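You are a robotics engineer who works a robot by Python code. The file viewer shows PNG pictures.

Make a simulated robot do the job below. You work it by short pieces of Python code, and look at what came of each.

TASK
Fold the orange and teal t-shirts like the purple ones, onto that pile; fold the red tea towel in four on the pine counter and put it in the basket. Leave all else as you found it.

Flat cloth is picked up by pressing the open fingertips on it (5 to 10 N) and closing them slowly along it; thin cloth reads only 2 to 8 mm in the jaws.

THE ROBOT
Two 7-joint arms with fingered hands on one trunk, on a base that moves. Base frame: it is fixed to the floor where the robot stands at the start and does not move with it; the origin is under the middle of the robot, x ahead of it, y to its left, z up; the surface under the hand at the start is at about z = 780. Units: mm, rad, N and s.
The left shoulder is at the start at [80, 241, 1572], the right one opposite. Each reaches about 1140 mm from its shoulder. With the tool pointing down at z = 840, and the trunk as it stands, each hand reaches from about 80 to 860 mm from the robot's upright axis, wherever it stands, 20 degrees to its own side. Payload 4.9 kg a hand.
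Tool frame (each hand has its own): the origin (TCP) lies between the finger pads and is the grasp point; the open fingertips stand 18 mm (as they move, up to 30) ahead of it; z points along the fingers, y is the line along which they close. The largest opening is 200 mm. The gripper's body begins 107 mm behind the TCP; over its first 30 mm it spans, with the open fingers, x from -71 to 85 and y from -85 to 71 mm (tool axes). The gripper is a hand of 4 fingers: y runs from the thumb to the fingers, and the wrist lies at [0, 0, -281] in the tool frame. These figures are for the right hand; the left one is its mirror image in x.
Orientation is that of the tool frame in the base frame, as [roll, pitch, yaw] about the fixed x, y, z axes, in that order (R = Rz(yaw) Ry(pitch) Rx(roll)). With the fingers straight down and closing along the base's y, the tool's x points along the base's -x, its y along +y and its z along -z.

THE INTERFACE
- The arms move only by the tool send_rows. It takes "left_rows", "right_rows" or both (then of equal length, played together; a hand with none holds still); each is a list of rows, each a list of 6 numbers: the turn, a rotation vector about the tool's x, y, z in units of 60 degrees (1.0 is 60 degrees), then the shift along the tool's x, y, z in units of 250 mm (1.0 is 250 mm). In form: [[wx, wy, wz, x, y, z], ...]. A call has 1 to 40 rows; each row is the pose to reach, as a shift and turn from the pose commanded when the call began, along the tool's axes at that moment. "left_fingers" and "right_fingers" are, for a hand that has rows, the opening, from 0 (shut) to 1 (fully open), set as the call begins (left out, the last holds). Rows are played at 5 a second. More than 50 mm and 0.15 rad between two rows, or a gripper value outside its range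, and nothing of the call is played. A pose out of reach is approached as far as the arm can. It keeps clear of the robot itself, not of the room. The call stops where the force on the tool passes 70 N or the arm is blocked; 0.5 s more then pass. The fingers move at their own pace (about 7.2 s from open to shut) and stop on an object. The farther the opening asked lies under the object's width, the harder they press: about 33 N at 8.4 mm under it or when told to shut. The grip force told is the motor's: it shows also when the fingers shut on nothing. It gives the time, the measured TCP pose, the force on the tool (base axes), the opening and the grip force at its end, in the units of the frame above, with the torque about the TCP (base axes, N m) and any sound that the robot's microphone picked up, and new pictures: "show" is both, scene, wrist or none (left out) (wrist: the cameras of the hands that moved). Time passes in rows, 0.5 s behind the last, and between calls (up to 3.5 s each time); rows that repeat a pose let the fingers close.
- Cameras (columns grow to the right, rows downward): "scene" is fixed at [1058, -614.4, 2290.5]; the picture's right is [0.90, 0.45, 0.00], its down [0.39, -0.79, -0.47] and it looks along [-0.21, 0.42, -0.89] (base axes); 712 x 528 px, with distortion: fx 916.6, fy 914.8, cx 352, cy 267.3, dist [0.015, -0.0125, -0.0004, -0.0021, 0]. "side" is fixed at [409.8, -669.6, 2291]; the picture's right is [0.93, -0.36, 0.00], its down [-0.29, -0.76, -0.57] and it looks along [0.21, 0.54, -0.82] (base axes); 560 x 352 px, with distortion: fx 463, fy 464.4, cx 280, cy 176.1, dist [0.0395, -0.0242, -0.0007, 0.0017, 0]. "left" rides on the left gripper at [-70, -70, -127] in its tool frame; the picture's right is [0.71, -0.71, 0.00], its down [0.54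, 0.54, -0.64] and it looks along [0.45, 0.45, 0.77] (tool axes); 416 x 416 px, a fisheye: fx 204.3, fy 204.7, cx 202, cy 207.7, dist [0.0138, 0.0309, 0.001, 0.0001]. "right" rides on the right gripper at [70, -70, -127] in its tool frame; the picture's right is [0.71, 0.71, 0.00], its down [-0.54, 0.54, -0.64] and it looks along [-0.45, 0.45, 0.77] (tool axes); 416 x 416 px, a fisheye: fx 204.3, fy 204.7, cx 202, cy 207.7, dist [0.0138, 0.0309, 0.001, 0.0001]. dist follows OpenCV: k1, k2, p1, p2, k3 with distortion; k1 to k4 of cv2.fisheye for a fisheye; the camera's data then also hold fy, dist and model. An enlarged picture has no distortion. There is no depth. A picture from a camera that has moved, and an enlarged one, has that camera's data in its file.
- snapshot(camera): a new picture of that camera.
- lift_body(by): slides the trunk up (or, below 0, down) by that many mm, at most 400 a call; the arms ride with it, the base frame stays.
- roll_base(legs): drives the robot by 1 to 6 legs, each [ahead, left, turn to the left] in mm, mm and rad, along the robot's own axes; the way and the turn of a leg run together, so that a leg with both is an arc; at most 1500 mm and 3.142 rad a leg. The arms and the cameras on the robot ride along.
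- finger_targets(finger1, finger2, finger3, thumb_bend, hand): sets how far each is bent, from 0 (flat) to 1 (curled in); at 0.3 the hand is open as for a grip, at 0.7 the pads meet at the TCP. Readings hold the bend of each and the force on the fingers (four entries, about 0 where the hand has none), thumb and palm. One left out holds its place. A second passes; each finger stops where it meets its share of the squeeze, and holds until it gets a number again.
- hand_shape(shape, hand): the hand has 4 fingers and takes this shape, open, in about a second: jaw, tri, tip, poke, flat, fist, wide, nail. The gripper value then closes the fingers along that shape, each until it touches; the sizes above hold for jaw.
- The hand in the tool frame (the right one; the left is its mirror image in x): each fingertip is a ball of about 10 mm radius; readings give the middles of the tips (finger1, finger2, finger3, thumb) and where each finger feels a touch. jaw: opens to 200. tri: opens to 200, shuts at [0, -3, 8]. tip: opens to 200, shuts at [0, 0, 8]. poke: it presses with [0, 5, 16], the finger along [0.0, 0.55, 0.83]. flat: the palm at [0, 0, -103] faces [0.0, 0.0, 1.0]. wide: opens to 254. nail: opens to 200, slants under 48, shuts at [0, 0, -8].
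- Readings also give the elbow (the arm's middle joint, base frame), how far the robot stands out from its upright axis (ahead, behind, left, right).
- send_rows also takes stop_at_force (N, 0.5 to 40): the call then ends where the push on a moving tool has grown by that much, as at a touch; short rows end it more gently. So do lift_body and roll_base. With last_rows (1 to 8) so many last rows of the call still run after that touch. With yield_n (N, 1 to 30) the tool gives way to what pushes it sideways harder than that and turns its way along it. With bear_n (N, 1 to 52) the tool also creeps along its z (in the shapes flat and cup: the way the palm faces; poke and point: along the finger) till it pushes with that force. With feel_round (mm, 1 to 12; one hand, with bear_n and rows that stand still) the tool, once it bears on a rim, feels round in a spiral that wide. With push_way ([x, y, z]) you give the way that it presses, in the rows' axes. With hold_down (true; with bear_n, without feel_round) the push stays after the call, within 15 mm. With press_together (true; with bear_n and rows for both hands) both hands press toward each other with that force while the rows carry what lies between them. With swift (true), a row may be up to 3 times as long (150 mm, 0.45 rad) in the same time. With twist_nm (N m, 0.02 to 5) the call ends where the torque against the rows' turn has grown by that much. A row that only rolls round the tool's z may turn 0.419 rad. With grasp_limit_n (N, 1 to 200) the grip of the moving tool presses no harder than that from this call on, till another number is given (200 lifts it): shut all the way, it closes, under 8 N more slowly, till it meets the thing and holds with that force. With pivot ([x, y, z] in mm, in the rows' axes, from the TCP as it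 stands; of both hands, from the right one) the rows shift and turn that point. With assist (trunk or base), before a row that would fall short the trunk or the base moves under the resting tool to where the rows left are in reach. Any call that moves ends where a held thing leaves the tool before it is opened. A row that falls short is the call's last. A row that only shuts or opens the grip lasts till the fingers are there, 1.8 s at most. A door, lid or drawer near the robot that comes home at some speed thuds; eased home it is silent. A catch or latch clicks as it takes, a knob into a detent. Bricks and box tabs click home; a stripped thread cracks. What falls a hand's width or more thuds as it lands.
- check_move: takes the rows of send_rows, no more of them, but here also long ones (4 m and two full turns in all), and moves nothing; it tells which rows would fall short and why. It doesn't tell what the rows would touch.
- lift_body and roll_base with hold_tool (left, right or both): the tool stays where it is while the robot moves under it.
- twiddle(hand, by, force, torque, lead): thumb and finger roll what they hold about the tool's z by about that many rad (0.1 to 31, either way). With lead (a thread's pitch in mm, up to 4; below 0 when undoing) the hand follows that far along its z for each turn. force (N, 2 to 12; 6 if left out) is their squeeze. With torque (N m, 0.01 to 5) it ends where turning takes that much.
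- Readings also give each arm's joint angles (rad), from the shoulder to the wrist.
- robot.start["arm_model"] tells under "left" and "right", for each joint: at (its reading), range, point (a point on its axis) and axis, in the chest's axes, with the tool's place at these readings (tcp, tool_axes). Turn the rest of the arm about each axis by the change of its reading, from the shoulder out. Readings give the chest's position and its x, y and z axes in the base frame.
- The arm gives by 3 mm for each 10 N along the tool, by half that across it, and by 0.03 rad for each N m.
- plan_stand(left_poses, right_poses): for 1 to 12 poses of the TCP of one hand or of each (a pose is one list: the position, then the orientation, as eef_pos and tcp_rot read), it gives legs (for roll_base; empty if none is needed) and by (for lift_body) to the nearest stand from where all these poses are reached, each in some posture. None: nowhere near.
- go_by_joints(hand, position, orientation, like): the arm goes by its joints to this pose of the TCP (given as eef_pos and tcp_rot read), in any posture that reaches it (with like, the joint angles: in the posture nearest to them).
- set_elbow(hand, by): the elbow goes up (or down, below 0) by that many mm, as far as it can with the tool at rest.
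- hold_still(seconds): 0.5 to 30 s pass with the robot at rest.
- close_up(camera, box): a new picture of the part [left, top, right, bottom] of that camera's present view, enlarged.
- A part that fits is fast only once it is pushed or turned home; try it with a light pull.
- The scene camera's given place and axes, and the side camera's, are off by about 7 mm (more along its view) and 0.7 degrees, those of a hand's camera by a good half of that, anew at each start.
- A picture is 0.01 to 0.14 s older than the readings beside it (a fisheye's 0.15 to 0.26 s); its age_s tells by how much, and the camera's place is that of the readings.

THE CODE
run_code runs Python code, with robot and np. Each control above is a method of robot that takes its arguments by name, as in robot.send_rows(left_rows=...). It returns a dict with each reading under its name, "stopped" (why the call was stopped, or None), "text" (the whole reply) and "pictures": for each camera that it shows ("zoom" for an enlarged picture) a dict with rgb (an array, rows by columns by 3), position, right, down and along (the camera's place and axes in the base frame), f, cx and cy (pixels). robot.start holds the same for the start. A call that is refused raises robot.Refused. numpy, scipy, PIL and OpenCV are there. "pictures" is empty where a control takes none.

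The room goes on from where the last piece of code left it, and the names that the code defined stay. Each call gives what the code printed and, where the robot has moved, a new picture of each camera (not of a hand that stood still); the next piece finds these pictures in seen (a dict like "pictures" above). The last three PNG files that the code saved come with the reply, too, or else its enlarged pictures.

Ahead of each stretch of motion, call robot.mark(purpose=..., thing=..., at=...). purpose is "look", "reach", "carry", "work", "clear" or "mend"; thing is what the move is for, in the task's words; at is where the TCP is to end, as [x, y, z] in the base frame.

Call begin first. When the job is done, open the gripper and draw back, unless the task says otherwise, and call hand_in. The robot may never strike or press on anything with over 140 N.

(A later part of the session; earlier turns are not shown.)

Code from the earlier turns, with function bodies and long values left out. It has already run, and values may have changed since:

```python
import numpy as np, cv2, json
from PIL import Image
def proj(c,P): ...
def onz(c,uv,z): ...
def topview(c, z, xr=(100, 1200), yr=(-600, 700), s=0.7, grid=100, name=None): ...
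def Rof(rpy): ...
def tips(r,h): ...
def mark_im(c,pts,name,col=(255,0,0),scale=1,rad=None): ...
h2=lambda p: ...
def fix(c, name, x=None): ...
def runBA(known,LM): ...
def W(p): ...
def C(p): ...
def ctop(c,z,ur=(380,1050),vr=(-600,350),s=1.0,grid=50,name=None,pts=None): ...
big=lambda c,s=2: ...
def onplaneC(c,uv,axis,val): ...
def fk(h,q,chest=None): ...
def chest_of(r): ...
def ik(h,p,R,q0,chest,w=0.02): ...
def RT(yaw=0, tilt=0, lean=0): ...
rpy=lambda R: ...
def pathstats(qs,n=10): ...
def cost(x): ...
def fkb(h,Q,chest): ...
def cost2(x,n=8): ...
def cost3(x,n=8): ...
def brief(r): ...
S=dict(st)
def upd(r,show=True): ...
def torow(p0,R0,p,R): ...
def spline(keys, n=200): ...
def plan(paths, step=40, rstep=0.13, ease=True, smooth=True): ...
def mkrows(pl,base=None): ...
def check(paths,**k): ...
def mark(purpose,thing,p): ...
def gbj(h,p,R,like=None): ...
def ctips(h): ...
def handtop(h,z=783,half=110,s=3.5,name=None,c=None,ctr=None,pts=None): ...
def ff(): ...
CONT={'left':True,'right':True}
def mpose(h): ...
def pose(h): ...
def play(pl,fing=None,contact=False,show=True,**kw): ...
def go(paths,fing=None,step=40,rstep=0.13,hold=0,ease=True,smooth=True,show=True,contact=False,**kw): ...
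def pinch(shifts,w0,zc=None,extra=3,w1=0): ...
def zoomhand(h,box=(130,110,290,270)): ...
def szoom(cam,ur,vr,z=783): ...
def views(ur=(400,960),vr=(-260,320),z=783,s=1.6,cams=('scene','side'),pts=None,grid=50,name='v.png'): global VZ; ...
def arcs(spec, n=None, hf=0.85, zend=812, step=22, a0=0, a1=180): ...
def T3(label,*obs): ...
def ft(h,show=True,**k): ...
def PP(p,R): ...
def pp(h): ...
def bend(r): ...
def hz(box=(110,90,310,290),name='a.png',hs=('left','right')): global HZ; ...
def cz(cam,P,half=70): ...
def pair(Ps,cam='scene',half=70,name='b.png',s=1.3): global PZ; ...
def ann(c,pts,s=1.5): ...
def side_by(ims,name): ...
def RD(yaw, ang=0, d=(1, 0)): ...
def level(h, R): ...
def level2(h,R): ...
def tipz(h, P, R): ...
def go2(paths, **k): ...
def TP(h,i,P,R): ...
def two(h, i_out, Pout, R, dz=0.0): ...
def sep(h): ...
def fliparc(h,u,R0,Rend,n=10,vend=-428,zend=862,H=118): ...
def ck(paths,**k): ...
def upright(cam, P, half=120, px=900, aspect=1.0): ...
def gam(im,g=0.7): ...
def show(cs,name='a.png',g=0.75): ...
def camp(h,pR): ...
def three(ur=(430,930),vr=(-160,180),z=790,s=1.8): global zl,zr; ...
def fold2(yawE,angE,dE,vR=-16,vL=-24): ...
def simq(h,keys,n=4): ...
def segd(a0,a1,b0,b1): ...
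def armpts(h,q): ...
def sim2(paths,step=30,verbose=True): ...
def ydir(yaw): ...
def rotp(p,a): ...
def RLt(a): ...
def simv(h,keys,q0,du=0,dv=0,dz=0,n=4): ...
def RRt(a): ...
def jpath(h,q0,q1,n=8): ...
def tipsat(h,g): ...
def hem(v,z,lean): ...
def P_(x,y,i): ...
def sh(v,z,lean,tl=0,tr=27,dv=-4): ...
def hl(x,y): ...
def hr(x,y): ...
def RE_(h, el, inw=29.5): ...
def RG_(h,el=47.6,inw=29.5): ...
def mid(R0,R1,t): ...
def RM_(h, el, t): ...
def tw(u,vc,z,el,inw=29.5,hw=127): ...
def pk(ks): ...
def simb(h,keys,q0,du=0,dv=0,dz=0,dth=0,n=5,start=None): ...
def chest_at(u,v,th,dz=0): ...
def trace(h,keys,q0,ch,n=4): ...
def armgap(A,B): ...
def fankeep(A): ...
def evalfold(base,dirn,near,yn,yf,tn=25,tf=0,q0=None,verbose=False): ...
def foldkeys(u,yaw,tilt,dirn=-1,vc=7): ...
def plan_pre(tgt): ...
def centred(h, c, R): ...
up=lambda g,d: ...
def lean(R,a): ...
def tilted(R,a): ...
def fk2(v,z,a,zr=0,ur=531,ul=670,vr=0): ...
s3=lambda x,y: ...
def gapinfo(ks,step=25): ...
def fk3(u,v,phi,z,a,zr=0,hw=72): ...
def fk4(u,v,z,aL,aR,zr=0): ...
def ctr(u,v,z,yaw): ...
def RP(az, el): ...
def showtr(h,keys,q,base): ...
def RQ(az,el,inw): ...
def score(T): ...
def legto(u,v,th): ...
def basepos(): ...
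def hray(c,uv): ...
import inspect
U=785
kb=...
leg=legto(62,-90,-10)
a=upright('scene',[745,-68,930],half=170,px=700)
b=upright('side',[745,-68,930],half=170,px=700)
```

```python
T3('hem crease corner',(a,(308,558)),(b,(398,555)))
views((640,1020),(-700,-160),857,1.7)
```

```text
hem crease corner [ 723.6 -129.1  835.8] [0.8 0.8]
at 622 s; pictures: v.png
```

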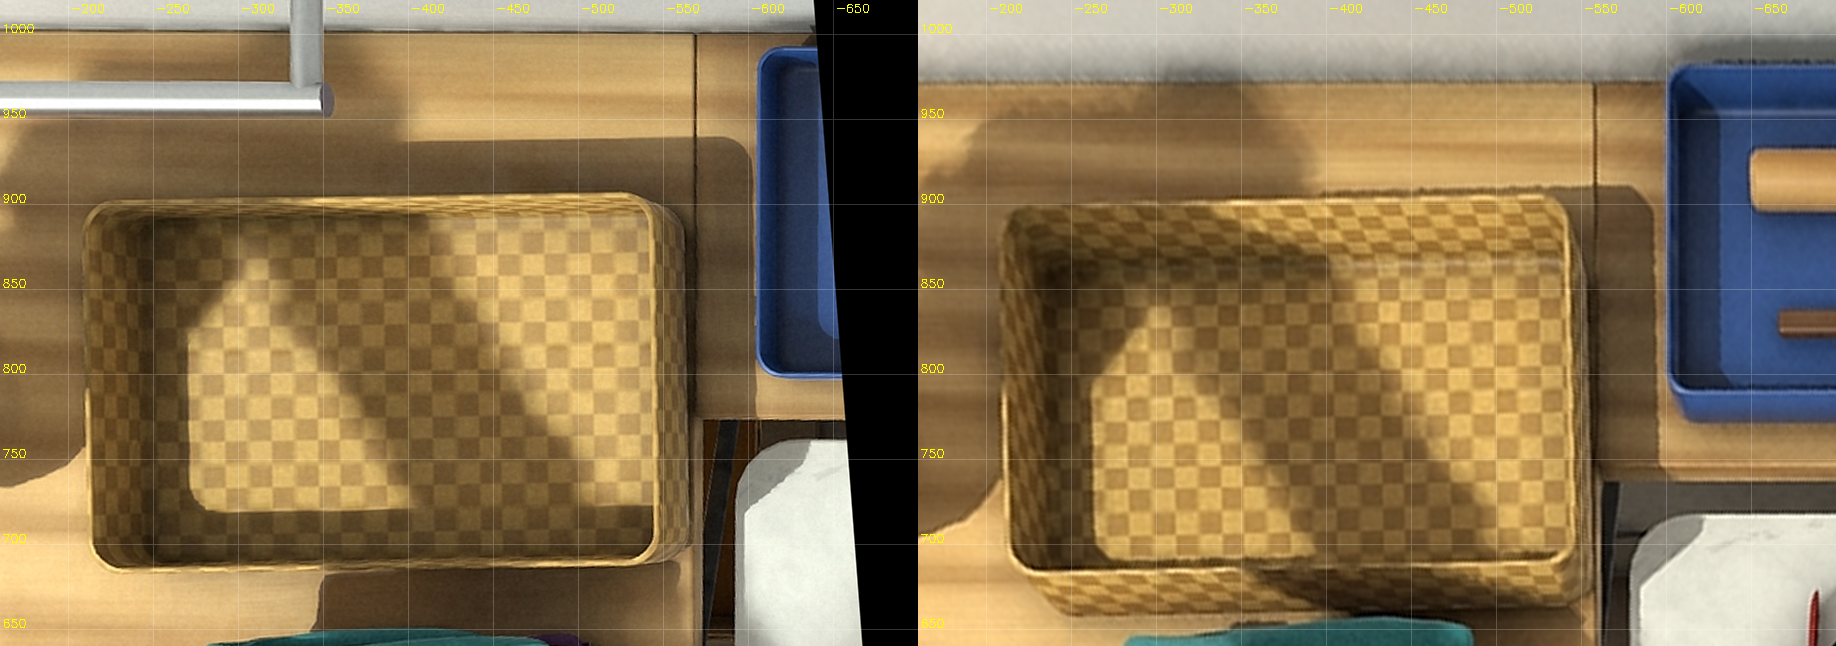

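```python
U=785
kb=[PP([752,-110,1078],RQ(-42,-60,12)),PP([775,-300,1082],RQ(-65,-56,12)),PP([U,-500,1078],RQ(-86,-60,12)),PP([U,-568,1062],RQ(-90,-64,12)),PP([U,-560,1024],RQ(-90,-66,12)),PP([U,-520,982],RQ(-90,-66,12)),PP([U,-470,930],RQ(-90,-64,12))]
kb2=[PP([U,-420,886],RQ(-90,-62,12)),PP([U,-370,850],RQ(-90,-61,12)),PP([U,-328,820],RQ(-90,-60,12))]
bp=basepos()
showtr('right',kb+kb2,S['right_joint angles'],tuple(bp)+(0,))
print(ck({'right':kb+kb2},step=35))
```

```text
[ 748. -109. 1085.] [ 0.04  0.69 -1.    1.8   0.09 -1.93 -1.68] 0.0 elb [ 399. -369. 1139.] wr [ 607.  -60. 1323.]
[ 772. -297. 1088.] [ 0.2   0.62 -0.88  1.8  -0.13 -2.   -1.68] 0.0 elb [ 369. -411. 1119.] wr [ 654. -182. 1316.]
[ 783. -496. 1085.] [ 0.36  0.64 -0.7   1.68 -0.13 -1.98 -1.66] 0.0 elb [ 362. -464. 1130.] wr [ 715. -363. 1323.]
[ 783. -565. 1069.] [ 0.43  0.65 -0.63  1.61 -0.07 -1.92 -1.68] 0.0 elb [ 355. -486. 1133.] wr [ 725. -444. 1316.]
[ 783. -557. 1031.] [ 0.43  0.61 -0.62  1.58 -0.06 -1.86 -1.66] 0.0 elb [ 344. -478. 1121.] wr [ 725. -445. 1282.]
[ 783. -517.  989.] [ 0.38  0.56 -0.65  1.55 -0.09 -1.81 -1.6 ] 0.0 elb [ 335. -457. 1107.] wr [ 725. -405. 1240.]
[ 783. -467.  937.] [ 0.32  0.52 -0.69  1.48 -0.15 -1.75 -1.49] 0.0 elb [ 329. -432. 1096.] wr [ 725. -346. 1184.]
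[ 783. -416.  893.] [ 0.23  0.51 -0.73  1.39 -0.19 -1.7  -1.38] 0.0 elb [ 330. -408. 1092.] wr [ 725. -287. 1135.]
[ 783. -366.  857.] [ 0.13  0.51 -0.74  1.29 -0.2  -1.66 -1.27] 0.0 elb [ 339. -385. 1093.] wr [ 725. -233. 1097.]
[ 783. -324.  827.] [ 0.04  0.54 -0.75  1.17 -0.2  -1.62 -1.17] 0.0 elb [ 351. -363. 1099.] wr [ 725. -187. 1065.]
29 rows: every row is in reach
at 622 s; pictures: scene, side
```

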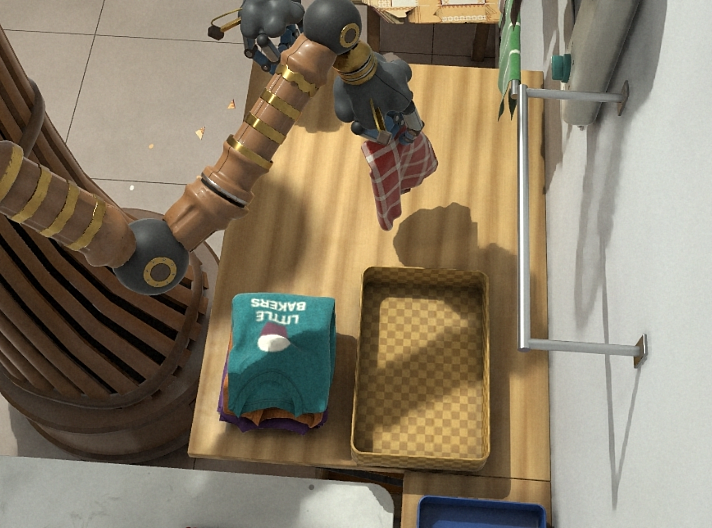

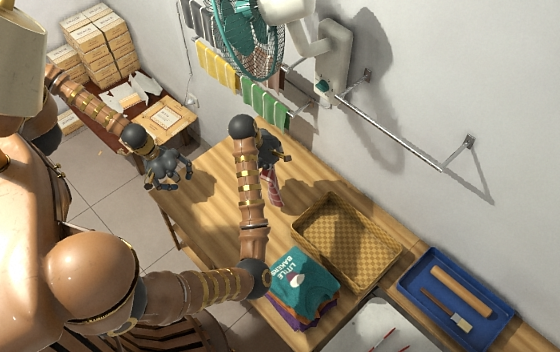

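```python
kb=[PP([752,-110,1078],RQ(-42,-60,17)),PP([775,-300,1080],RQ(-65,-56,20)),PP([U,-500,1076],RQ(-86,-60,18)),PP([U,-568,1062],RQ(-90,-64,14)),PP([U,-560,1024],RQ(-90,-66,12)),PP([U,-520,982],RQ(-90,-66,10)),PP([U,-470,930],RQ(-90,-64,8))]
r=go({'right':kb},step=35)
print(pp('right'),sep('right'))
a=upright('scene',[785,-500,880],half=170,px=800); b=upright('side',[785,-500,880],half=170,px=800)
show([a,b],'b.png')
```

```text
21 rows
t=626.6 stopped=None
 left C=[516.4 191.8 874. ] F=[-0.1 -0.9  0.5] w=63.9 gf=0.1 q=[ 1.56  1.44 -2.49  2.27  0.53 -0.7   1.15] elb=[ 280.  564. 1374.]
 right C=[ 784.1 -466.3  937.2] F=[ 1.3 -0.5  2.3] w=58.3 gf=0.1 q=[ 0.35  0.58 -0.78  1.44 -0.07 -1.81 -1.43] elb=[ 346. -448. 1111.]
[ 785.21661697 -469.71998876  930.07385419] 19.6
at 627 s; pictures: scene, right, side, b.png
```

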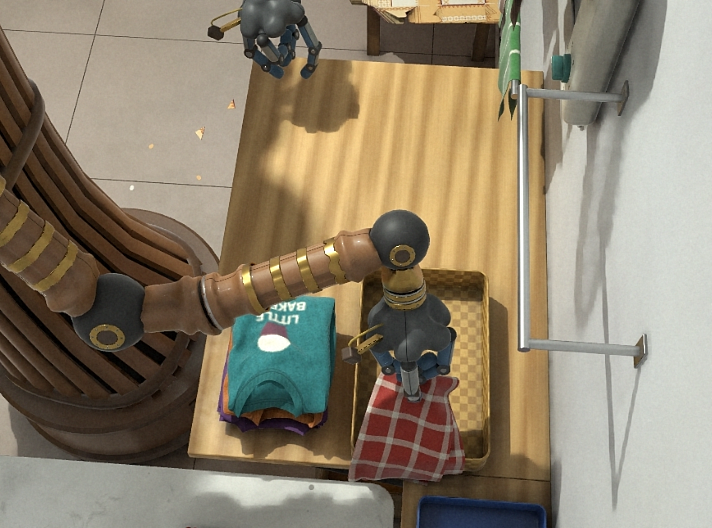

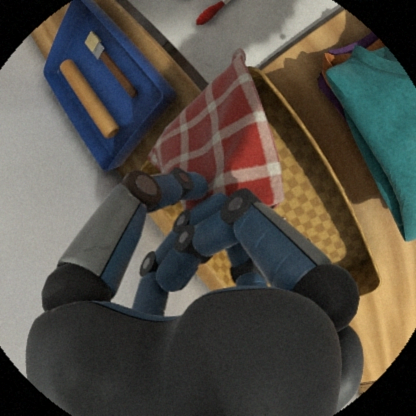

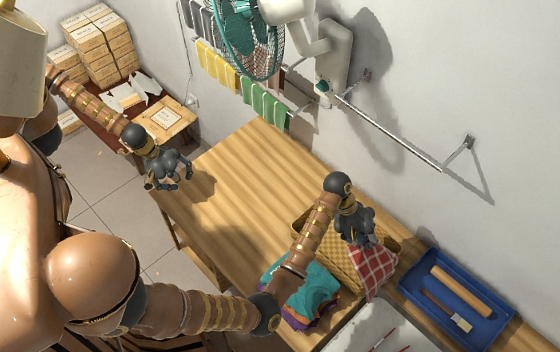

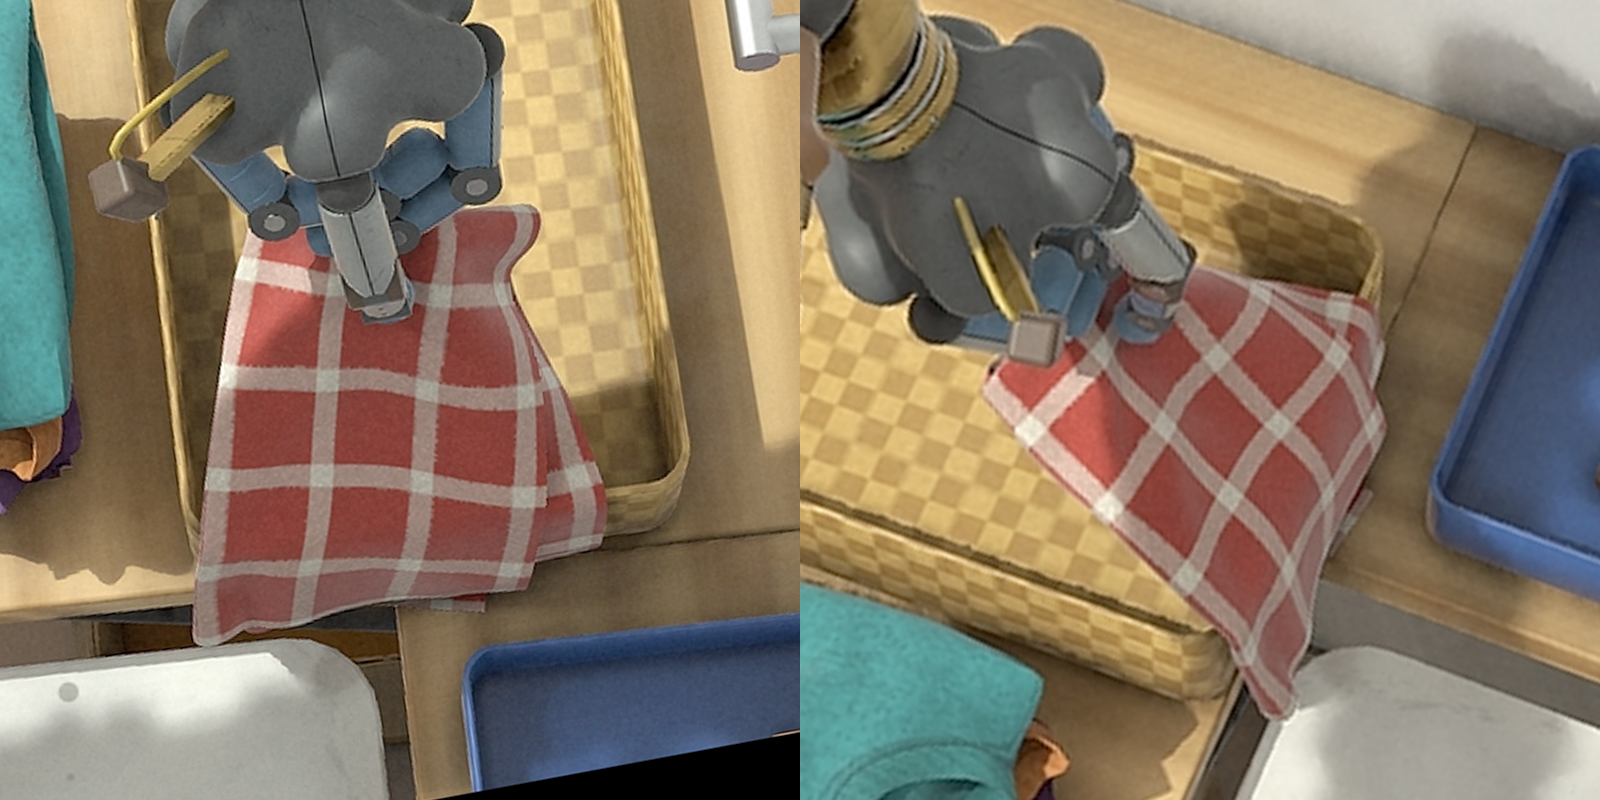

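```python
T3('P1 crease hem corner',(a,(205,643)),(b,(480,716)))
T3('stripe crossing near rim',(a,(213,480)),(b,(385,580)))
T3('tube crease corner',(a,(247,268)),(b,(228,435)))
views((640,960),(-640,-300),865,2.4)
```

```text
P1 crease hem corner [ 691.  -577.   808.1] [1.4 1.4]
stripe crossing near rim [ 703.  -527.6  884.9] [0.6 0.6]
tube crease corner [ 726.2 -447.3  916.1] [0.4 0.4]
at 627 s; pictures: v.png
```

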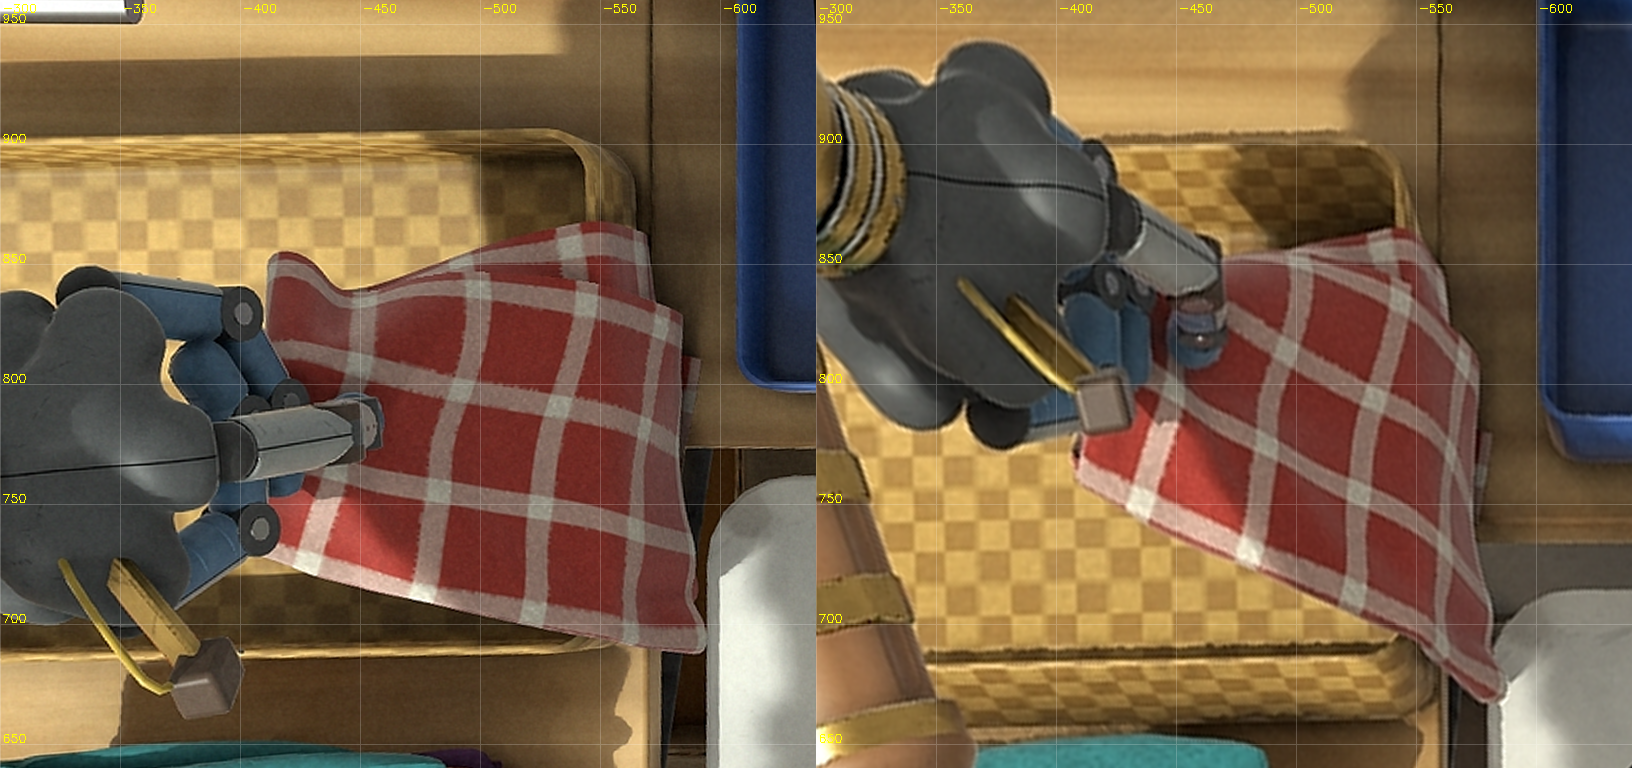

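```python
k3=[PP([808,-458,922],RQ(-86,-64,8)),PP([820,-428,895],RQ(-83,-63,7)),PP([815,-388,862],RQ(-83,-62,6)),PP([802,-352,836],RQ(-85,-61,5)),PP([798,-330,822],RQ(-86,-60,4))]
print(ck({'right':k3},step=18))
mark('carry','red tea towel',[798,-330,822])
r=go({'right':k3},step=18)
print(pp('right'),sep('right'))
a=upright('scene',[795,-400,810],half=170,px=800); b=upright('side',[795,-400,810],half=170,px=800)
show([a,b],'b.png')
```

```text
11 rows: every row is in reach
11 rows
t=629.6 stopped=None
 left C=[516.3 191.8 874.1] F=[ 0.3 -0.5  0.7] w=63.9 gf=0.1 q=[ 1.56  1.44 -2.49  2.27  0.53 -0.7   1.15] elb=[ 280.  564. 1374.]
 right C=[ 796.3 -326.7  828.8] F=[ 0.6 -2.1  3.5] w=58.3 gf=0.0 q=[ 0.02  0.65 -0.8   1.03 -0.06 -1.66 -1.19] elb=[ 391. -364. 1129.]
[ 797.10104126 -330.69141355  821.89182719] 19.6
at 630 s; pictures: scene, right, side, b.png
```

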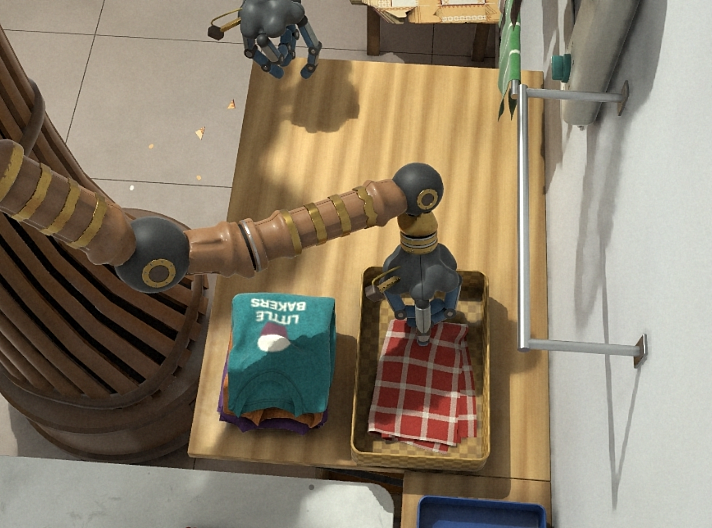

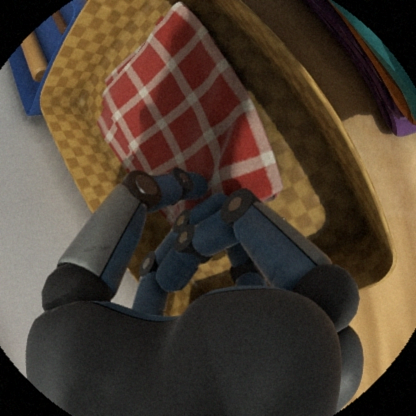

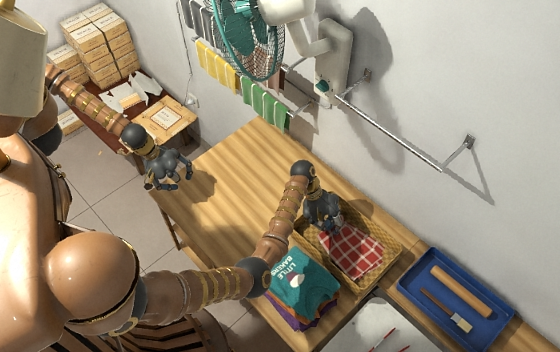

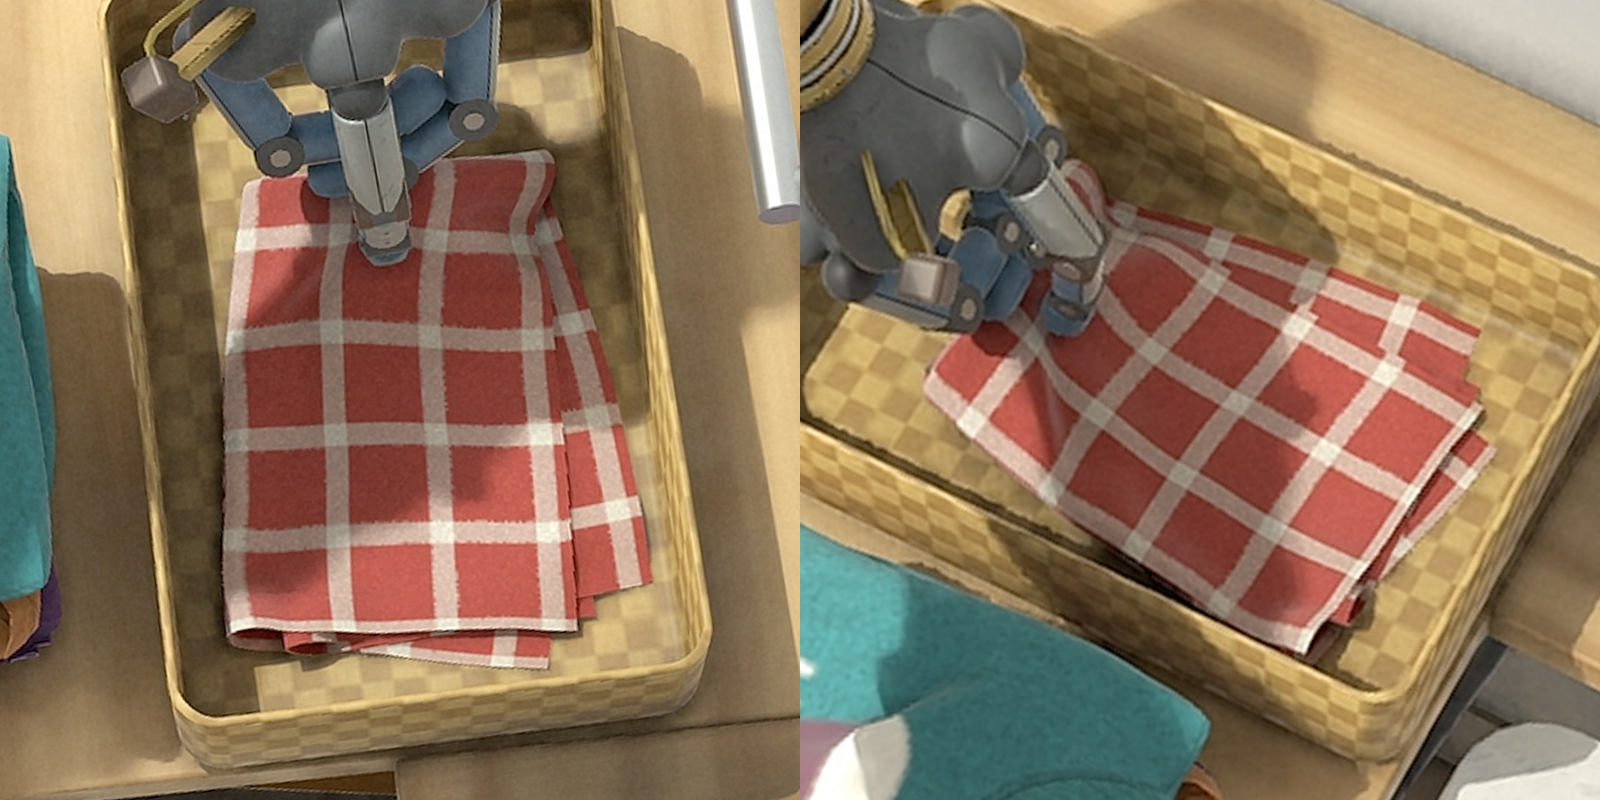

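```python
for n,pa,pb in [('P1',(577,632),(681,405)),('P2',(652,582),(681,330)),('P3',(595,615),(681,388)),('P4',(548,668),(695,450)),('crease hem',(228,632),(505,655)),('tube crease',(245,185),(126,372)),('tube open',(552,152),(275,160))]:
    T3(n,(a,pa),(b,pb))
views((670,920),(-560,-260),792,3.0)
```

```text
P1 [ 858.8 -503.7  792.7] [1.4 1.4]
P2 [ 892.9 -485.6  790.6] [0.4 0.4]
P3 [ 866.8 -498.5  792.5] [0.1 0.1]
P4 [ 844.9 -517.4  788.2] [0.7 0.7]
crease hem [ 712.9 -494.9  809.9] [0.2 0.2]
tube crease [ 739.4 -301.1  832.7] [2.4 2.4]
tube open [ 873.1 -292.9  809.1] [1.2 1.2]
at 630 s; pictures: v.png
```

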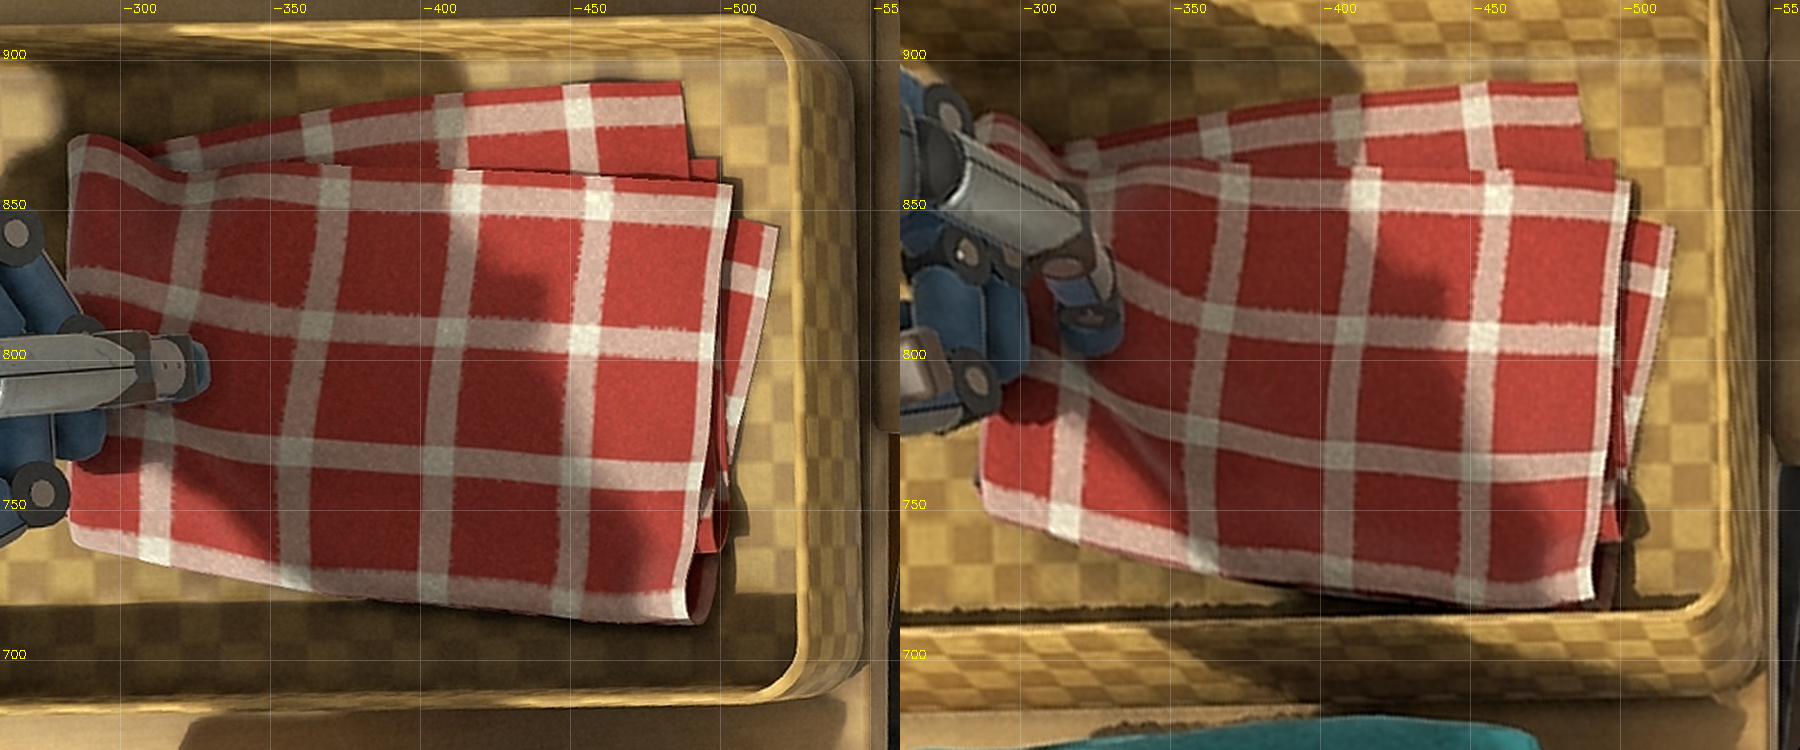

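```python
mark('clear','red tea towel',[800,-330,900])
ft('right',finger2=bend(28),thumb_bend=bend(62))
print(np.round(ctips('right'),1))
a=upright('scene',[795,-330,810],half=130,px=800); b=upright('side',[795,-330,810],half=130,px=800)
show([a,b],'b.png')
k4=[TP('right',1,[797,-292,804],RQ(-86,-72,5)),TP('right',1,[797,-281,808],RQ(-86,-84,6)),TP('right',1,[797,-277,835],RQ(-87,-90,10)),TP('right',1,[805,-300,890],RQ(-88,-90,18))]
showtr('right',k4,S['right_joint angles'],tuple(basepos())+(0,))
print(ck({'right':k4},step=25))
```

```text
t 631.0 right [[-26.8, 0.2, -61.8], [0.0, 29.8, 7.8], [16.8, 0.0, -32.2], [-0.2, -56.4, 6.8]] [1.0, 0.62, 0.88, 0.4] [0.0, 0.0, 0.0, 0.0, 0.0, 0.0] gf 0.0 w 77.5 F [ 0.9 -2.8  3.6] z 828.8
[[ 816.5 -292.8  883.7]
 [ 795.3 -304.3  807.2]
 [ 776.3 -312.2  855.6]
 [ 800.9 -378.3  851.1]]
[ 798. -318.  821.] [ 0.06  0.62 -0.73  1.08  0.08 -1.59 -1.26] 0.0 elb [ 380. -377. 1123.] wr [ 768. -233. 1087.]
[ 798. -310.  819.] [ 0.11  0.59 -0.65  1.14  0.22 -1.54 -1.35] 0.0 elb [ 367. -392. 1114.] wr [ 767. -283. 1096.]
[ 797. -307.  843.] [ 0.17  0.53 -0.62  1.27  0.27 -1.54 -1.37] 0.0 elb [ 344. -402. 1100.] wr [ 748. -309. 1119.]
[ 804. -330.  897.] [ 0.25  0.47 -0.61  1.48  0.22 -1.55 -1.39] 0.0 elb [ 317. -412. 1085.] wr [ 717. -333. 1164.]
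7 rows: every row is in reach
at 631 s; pictures: scene, right, side, b.png
```

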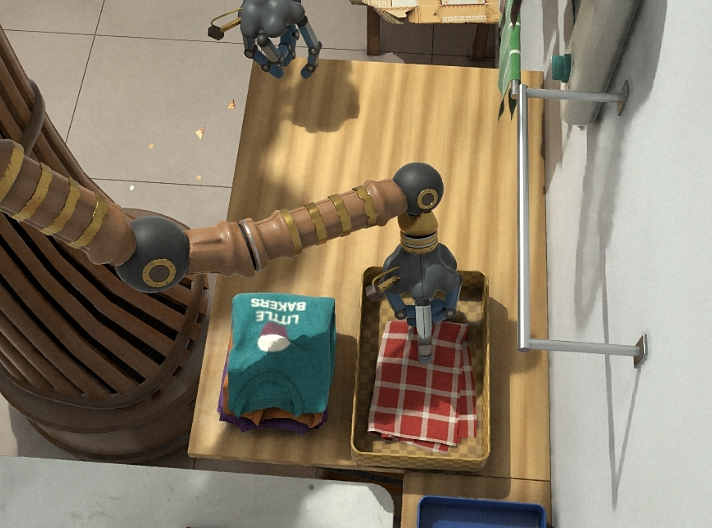

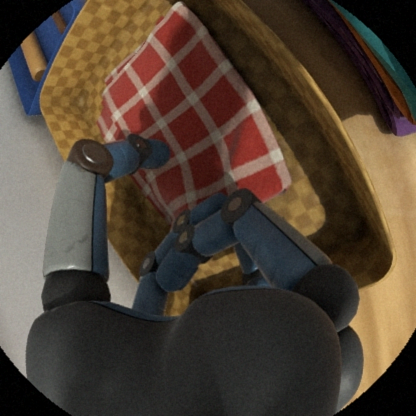

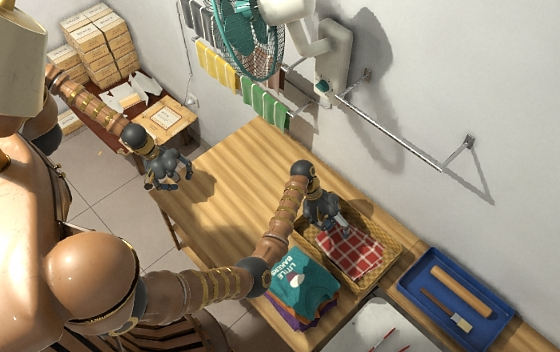

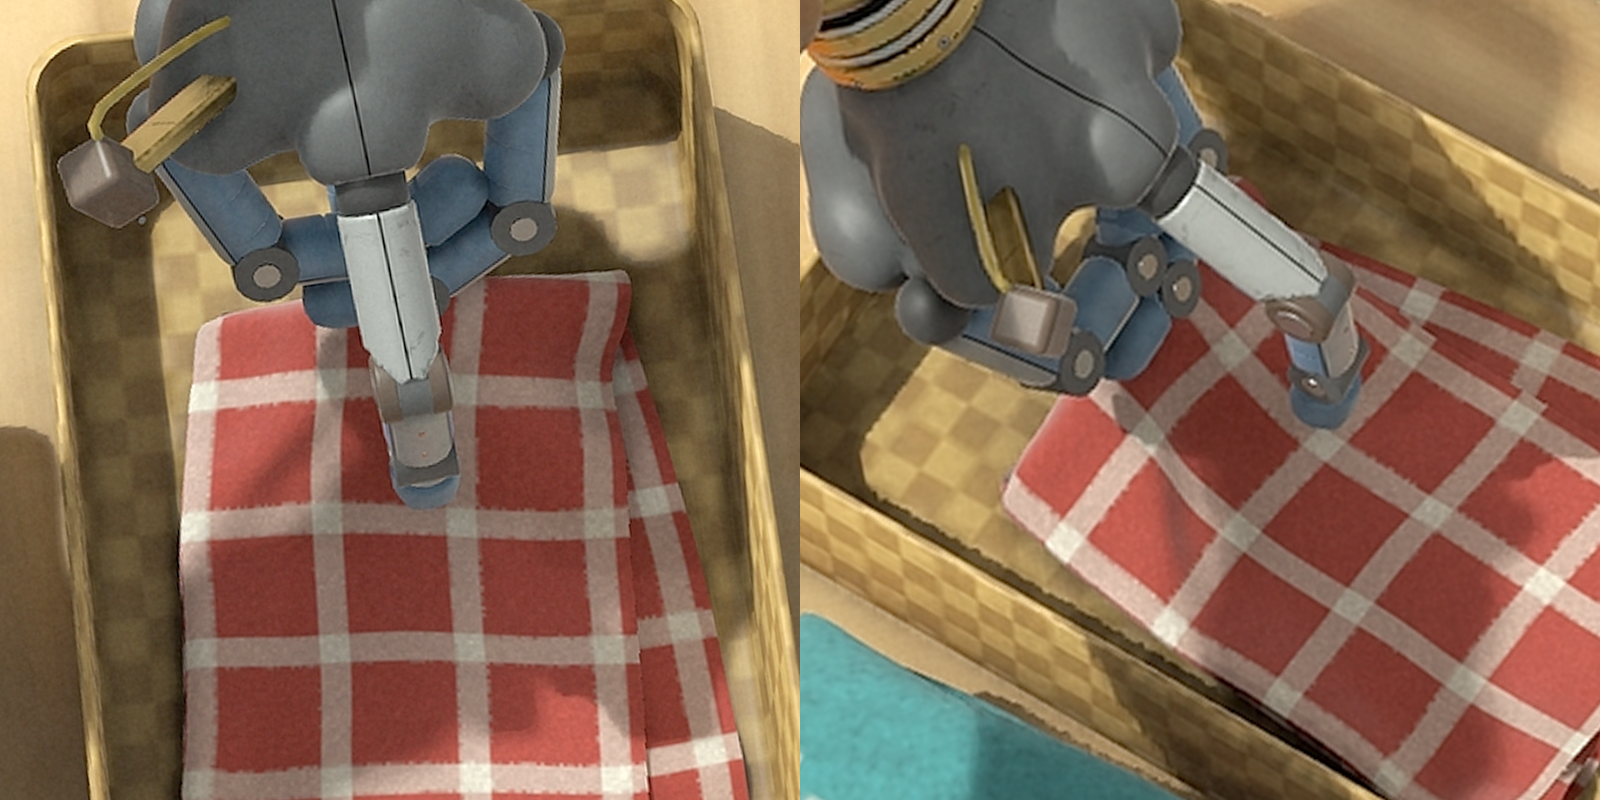

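```python
p,R=mpose('right')
for n,pa,pb in [('f3 PIP',(523,228),(408,152)),('f1 PIP',(266,274),(280,365)),('thumb PIP',(412,385),(512,298)),('cam',(105,183),(232,322)),('f3 MCP',(540,45),(350,60))]:
    q=T3(n,(a,pa),(b,pb)); print('   tool',np.round(R.T@(q-p)))
```

```text
f3 PIP [ 836.1 -306.6  885.8] [1. 1.]
   tool [-45. -14. -55.]
f1 PIP [ 754.5 -311.8  876.9] [0.2 0.2]
   tool [ 37.  -9. -53.]
thumb PIP [ 794.7 -371.1  917.2] [0. 0.]
   tool [  1. -83. -55.]
cam [ 708.9 -329.   987.9] [0.2 0.2]
   tool [  78.  -76. -145.]
f3 MCP [ 841.6 -273.8  922. ] [10.3 10.3]
   tool [ -56.   -4. -102.]
at 631 s; pictures: none, as the robot has not moved
```

```python
k4=[TP('right',1,[797,-292,804],RQ(-86,-72,5)),TP('right',1,[797,-281,808],RQ(-86,-84,6)),TP('right',1,[797,-277,835],RQ(-87,-90,10)),TP('right',1,[815,-300,885],RQ(-89,-90,20)),TP('right',1,[855,-365,885],RQ(-92,-90,30))]
mark('clear','red tea towel',k4[-1][0])
r=go2({'right':k4},step=25)
a=upright('scene',[795,-400,810],half=170,px=800); b=upright('side',[795,-400,810],half=170,px=800)
show([a,b],'b.png')
views((670,920),(-560,-260),792,3.0)
```

```text
11 rows
t=633.8 stopped=None
 left C=[516.2 191.8 874.1] F=[ 0.3 -1.   1.4] w=63.9 gf=0.1 q=[ 1.56  1.44 -2.49  2.27  0.53 -0.7   1.15] elb=[ 280.  564. 1375.]
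 right C=[ 849.4 -395.3  892.5] F=[-0.1  0.2  0.6] w=79.0 gf=0.0 q=[ 0.34  0.43 -0.61  1.46  0.17 -1.3  -1.42] elb=[ 298. -426. 1076.]
at 634 s; pictures: scene, right, side, b.png, v.png
```

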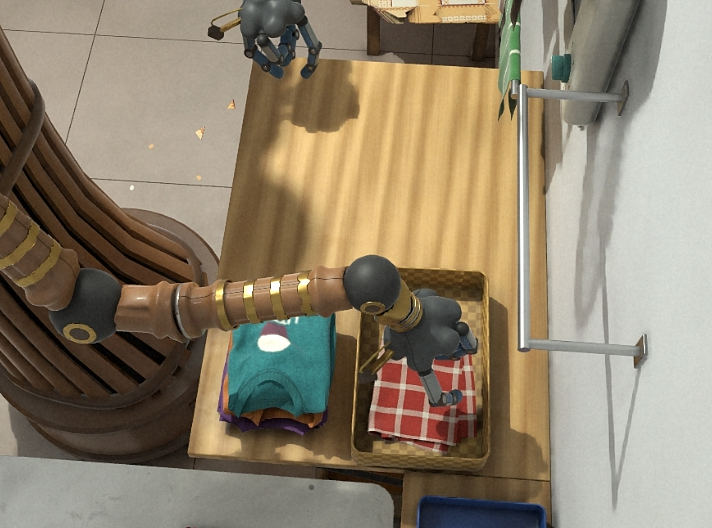

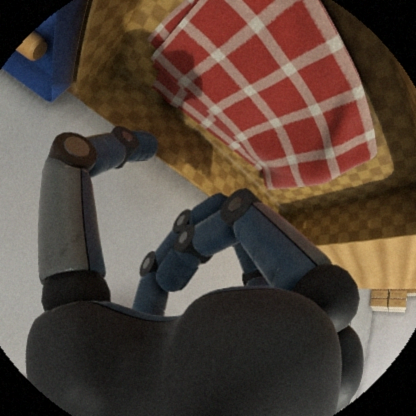

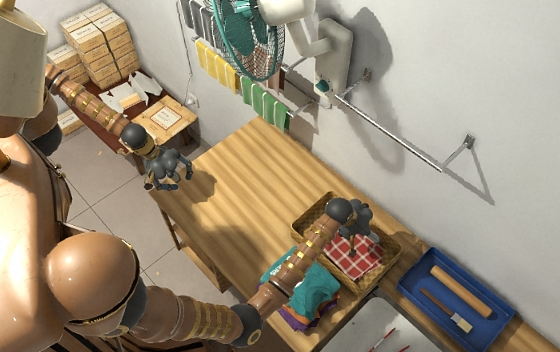

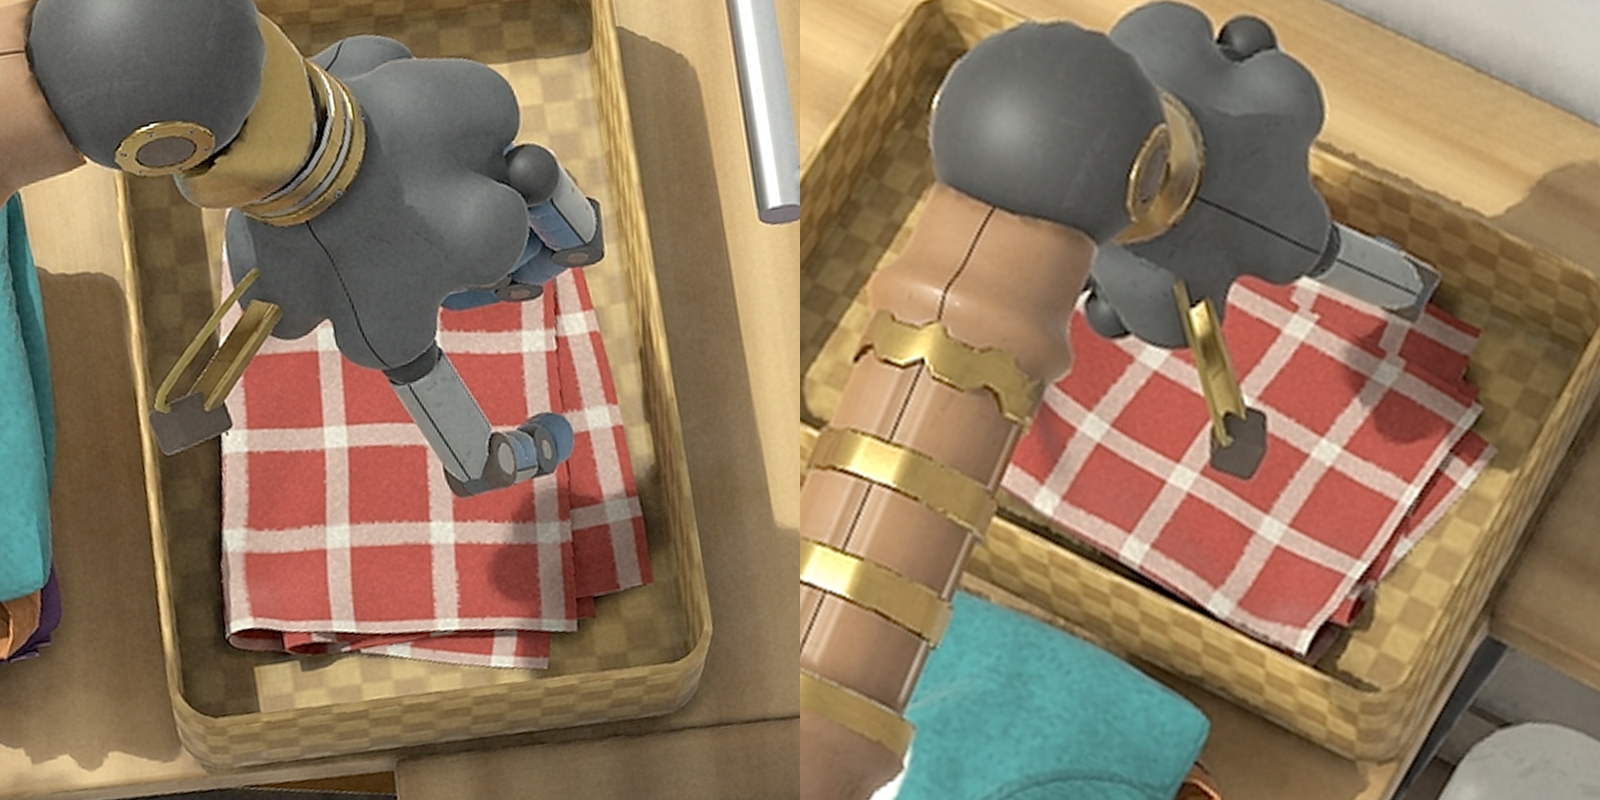

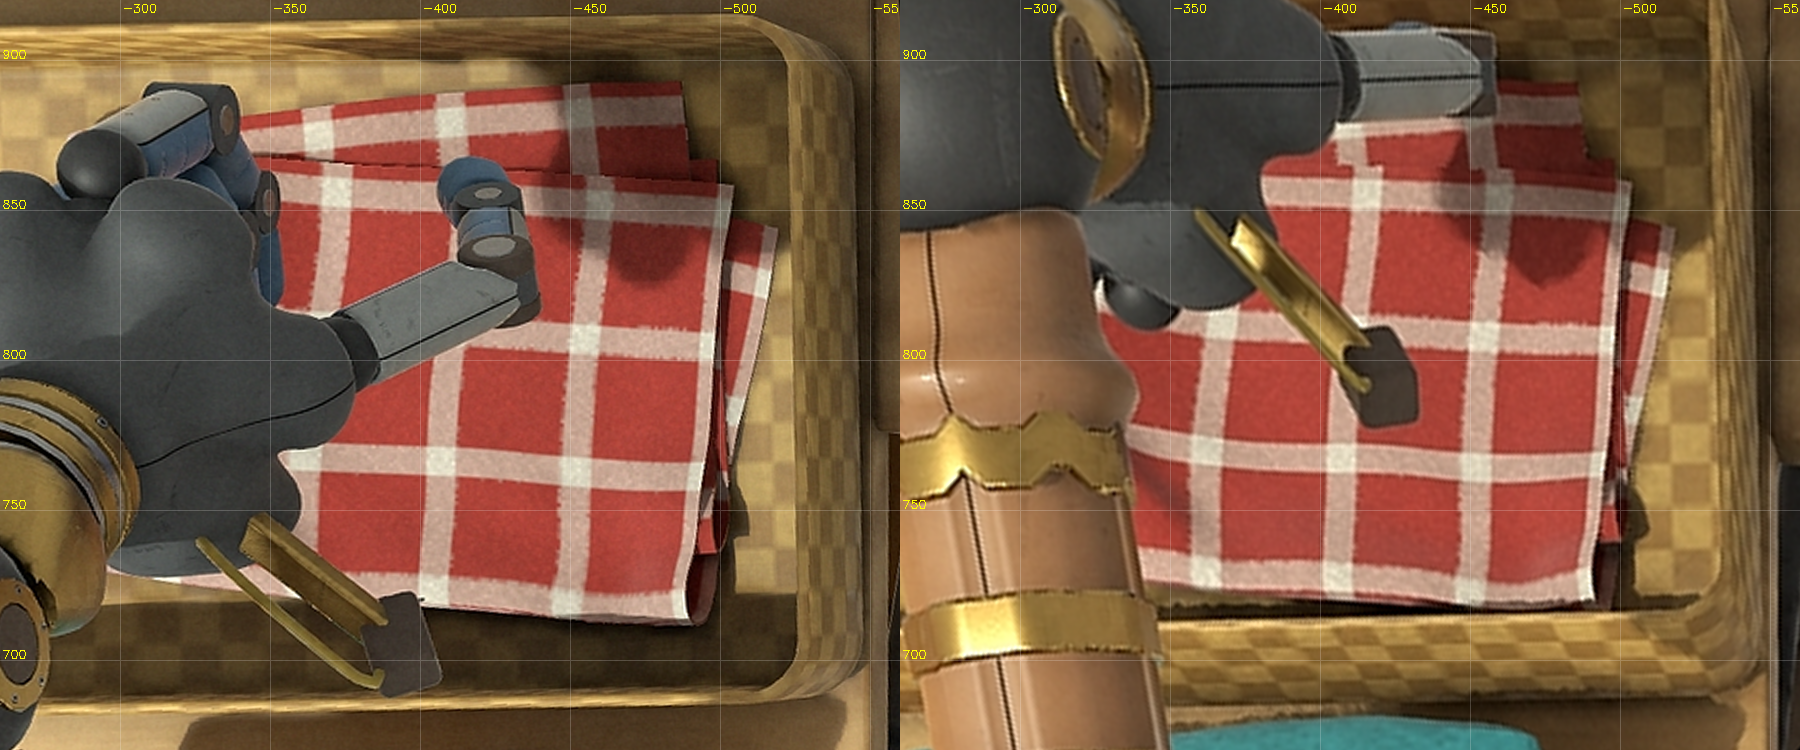

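```python
t=ctips('right'); print(np.round(t,1))
a=upright('scene',[860,-460,840],half=90,px=800)
uv=proj(a,W(t[3:4])); print(uv)
im=gam(a['rgb'],0.8).copy(); cv2.circle(im,tuple(int(x) for x in uv[0]),int(10*a['f']/np.linalg.norm(W(t[3])-a['position'])),(0,255,0),1)
c=fix(robot.snapshot(camera='right')['pictures']['right'],'right')
b=upright('right',[800,-400,795],half=190,px=800)
Image.fromarray(np.hstack([im,gam(b['rgb'],0.7)])).save('b.png')
```

```text
[[ 842.  -394.9  959.4]
 [ 854.4 -365.7  885.7]
 [ 818.9 -394.2  912.1]
 [ 851.  -453.9  887.4]]
[[353.25156845 311.6765216 ]]
at 634 s; pictures: b.png
```

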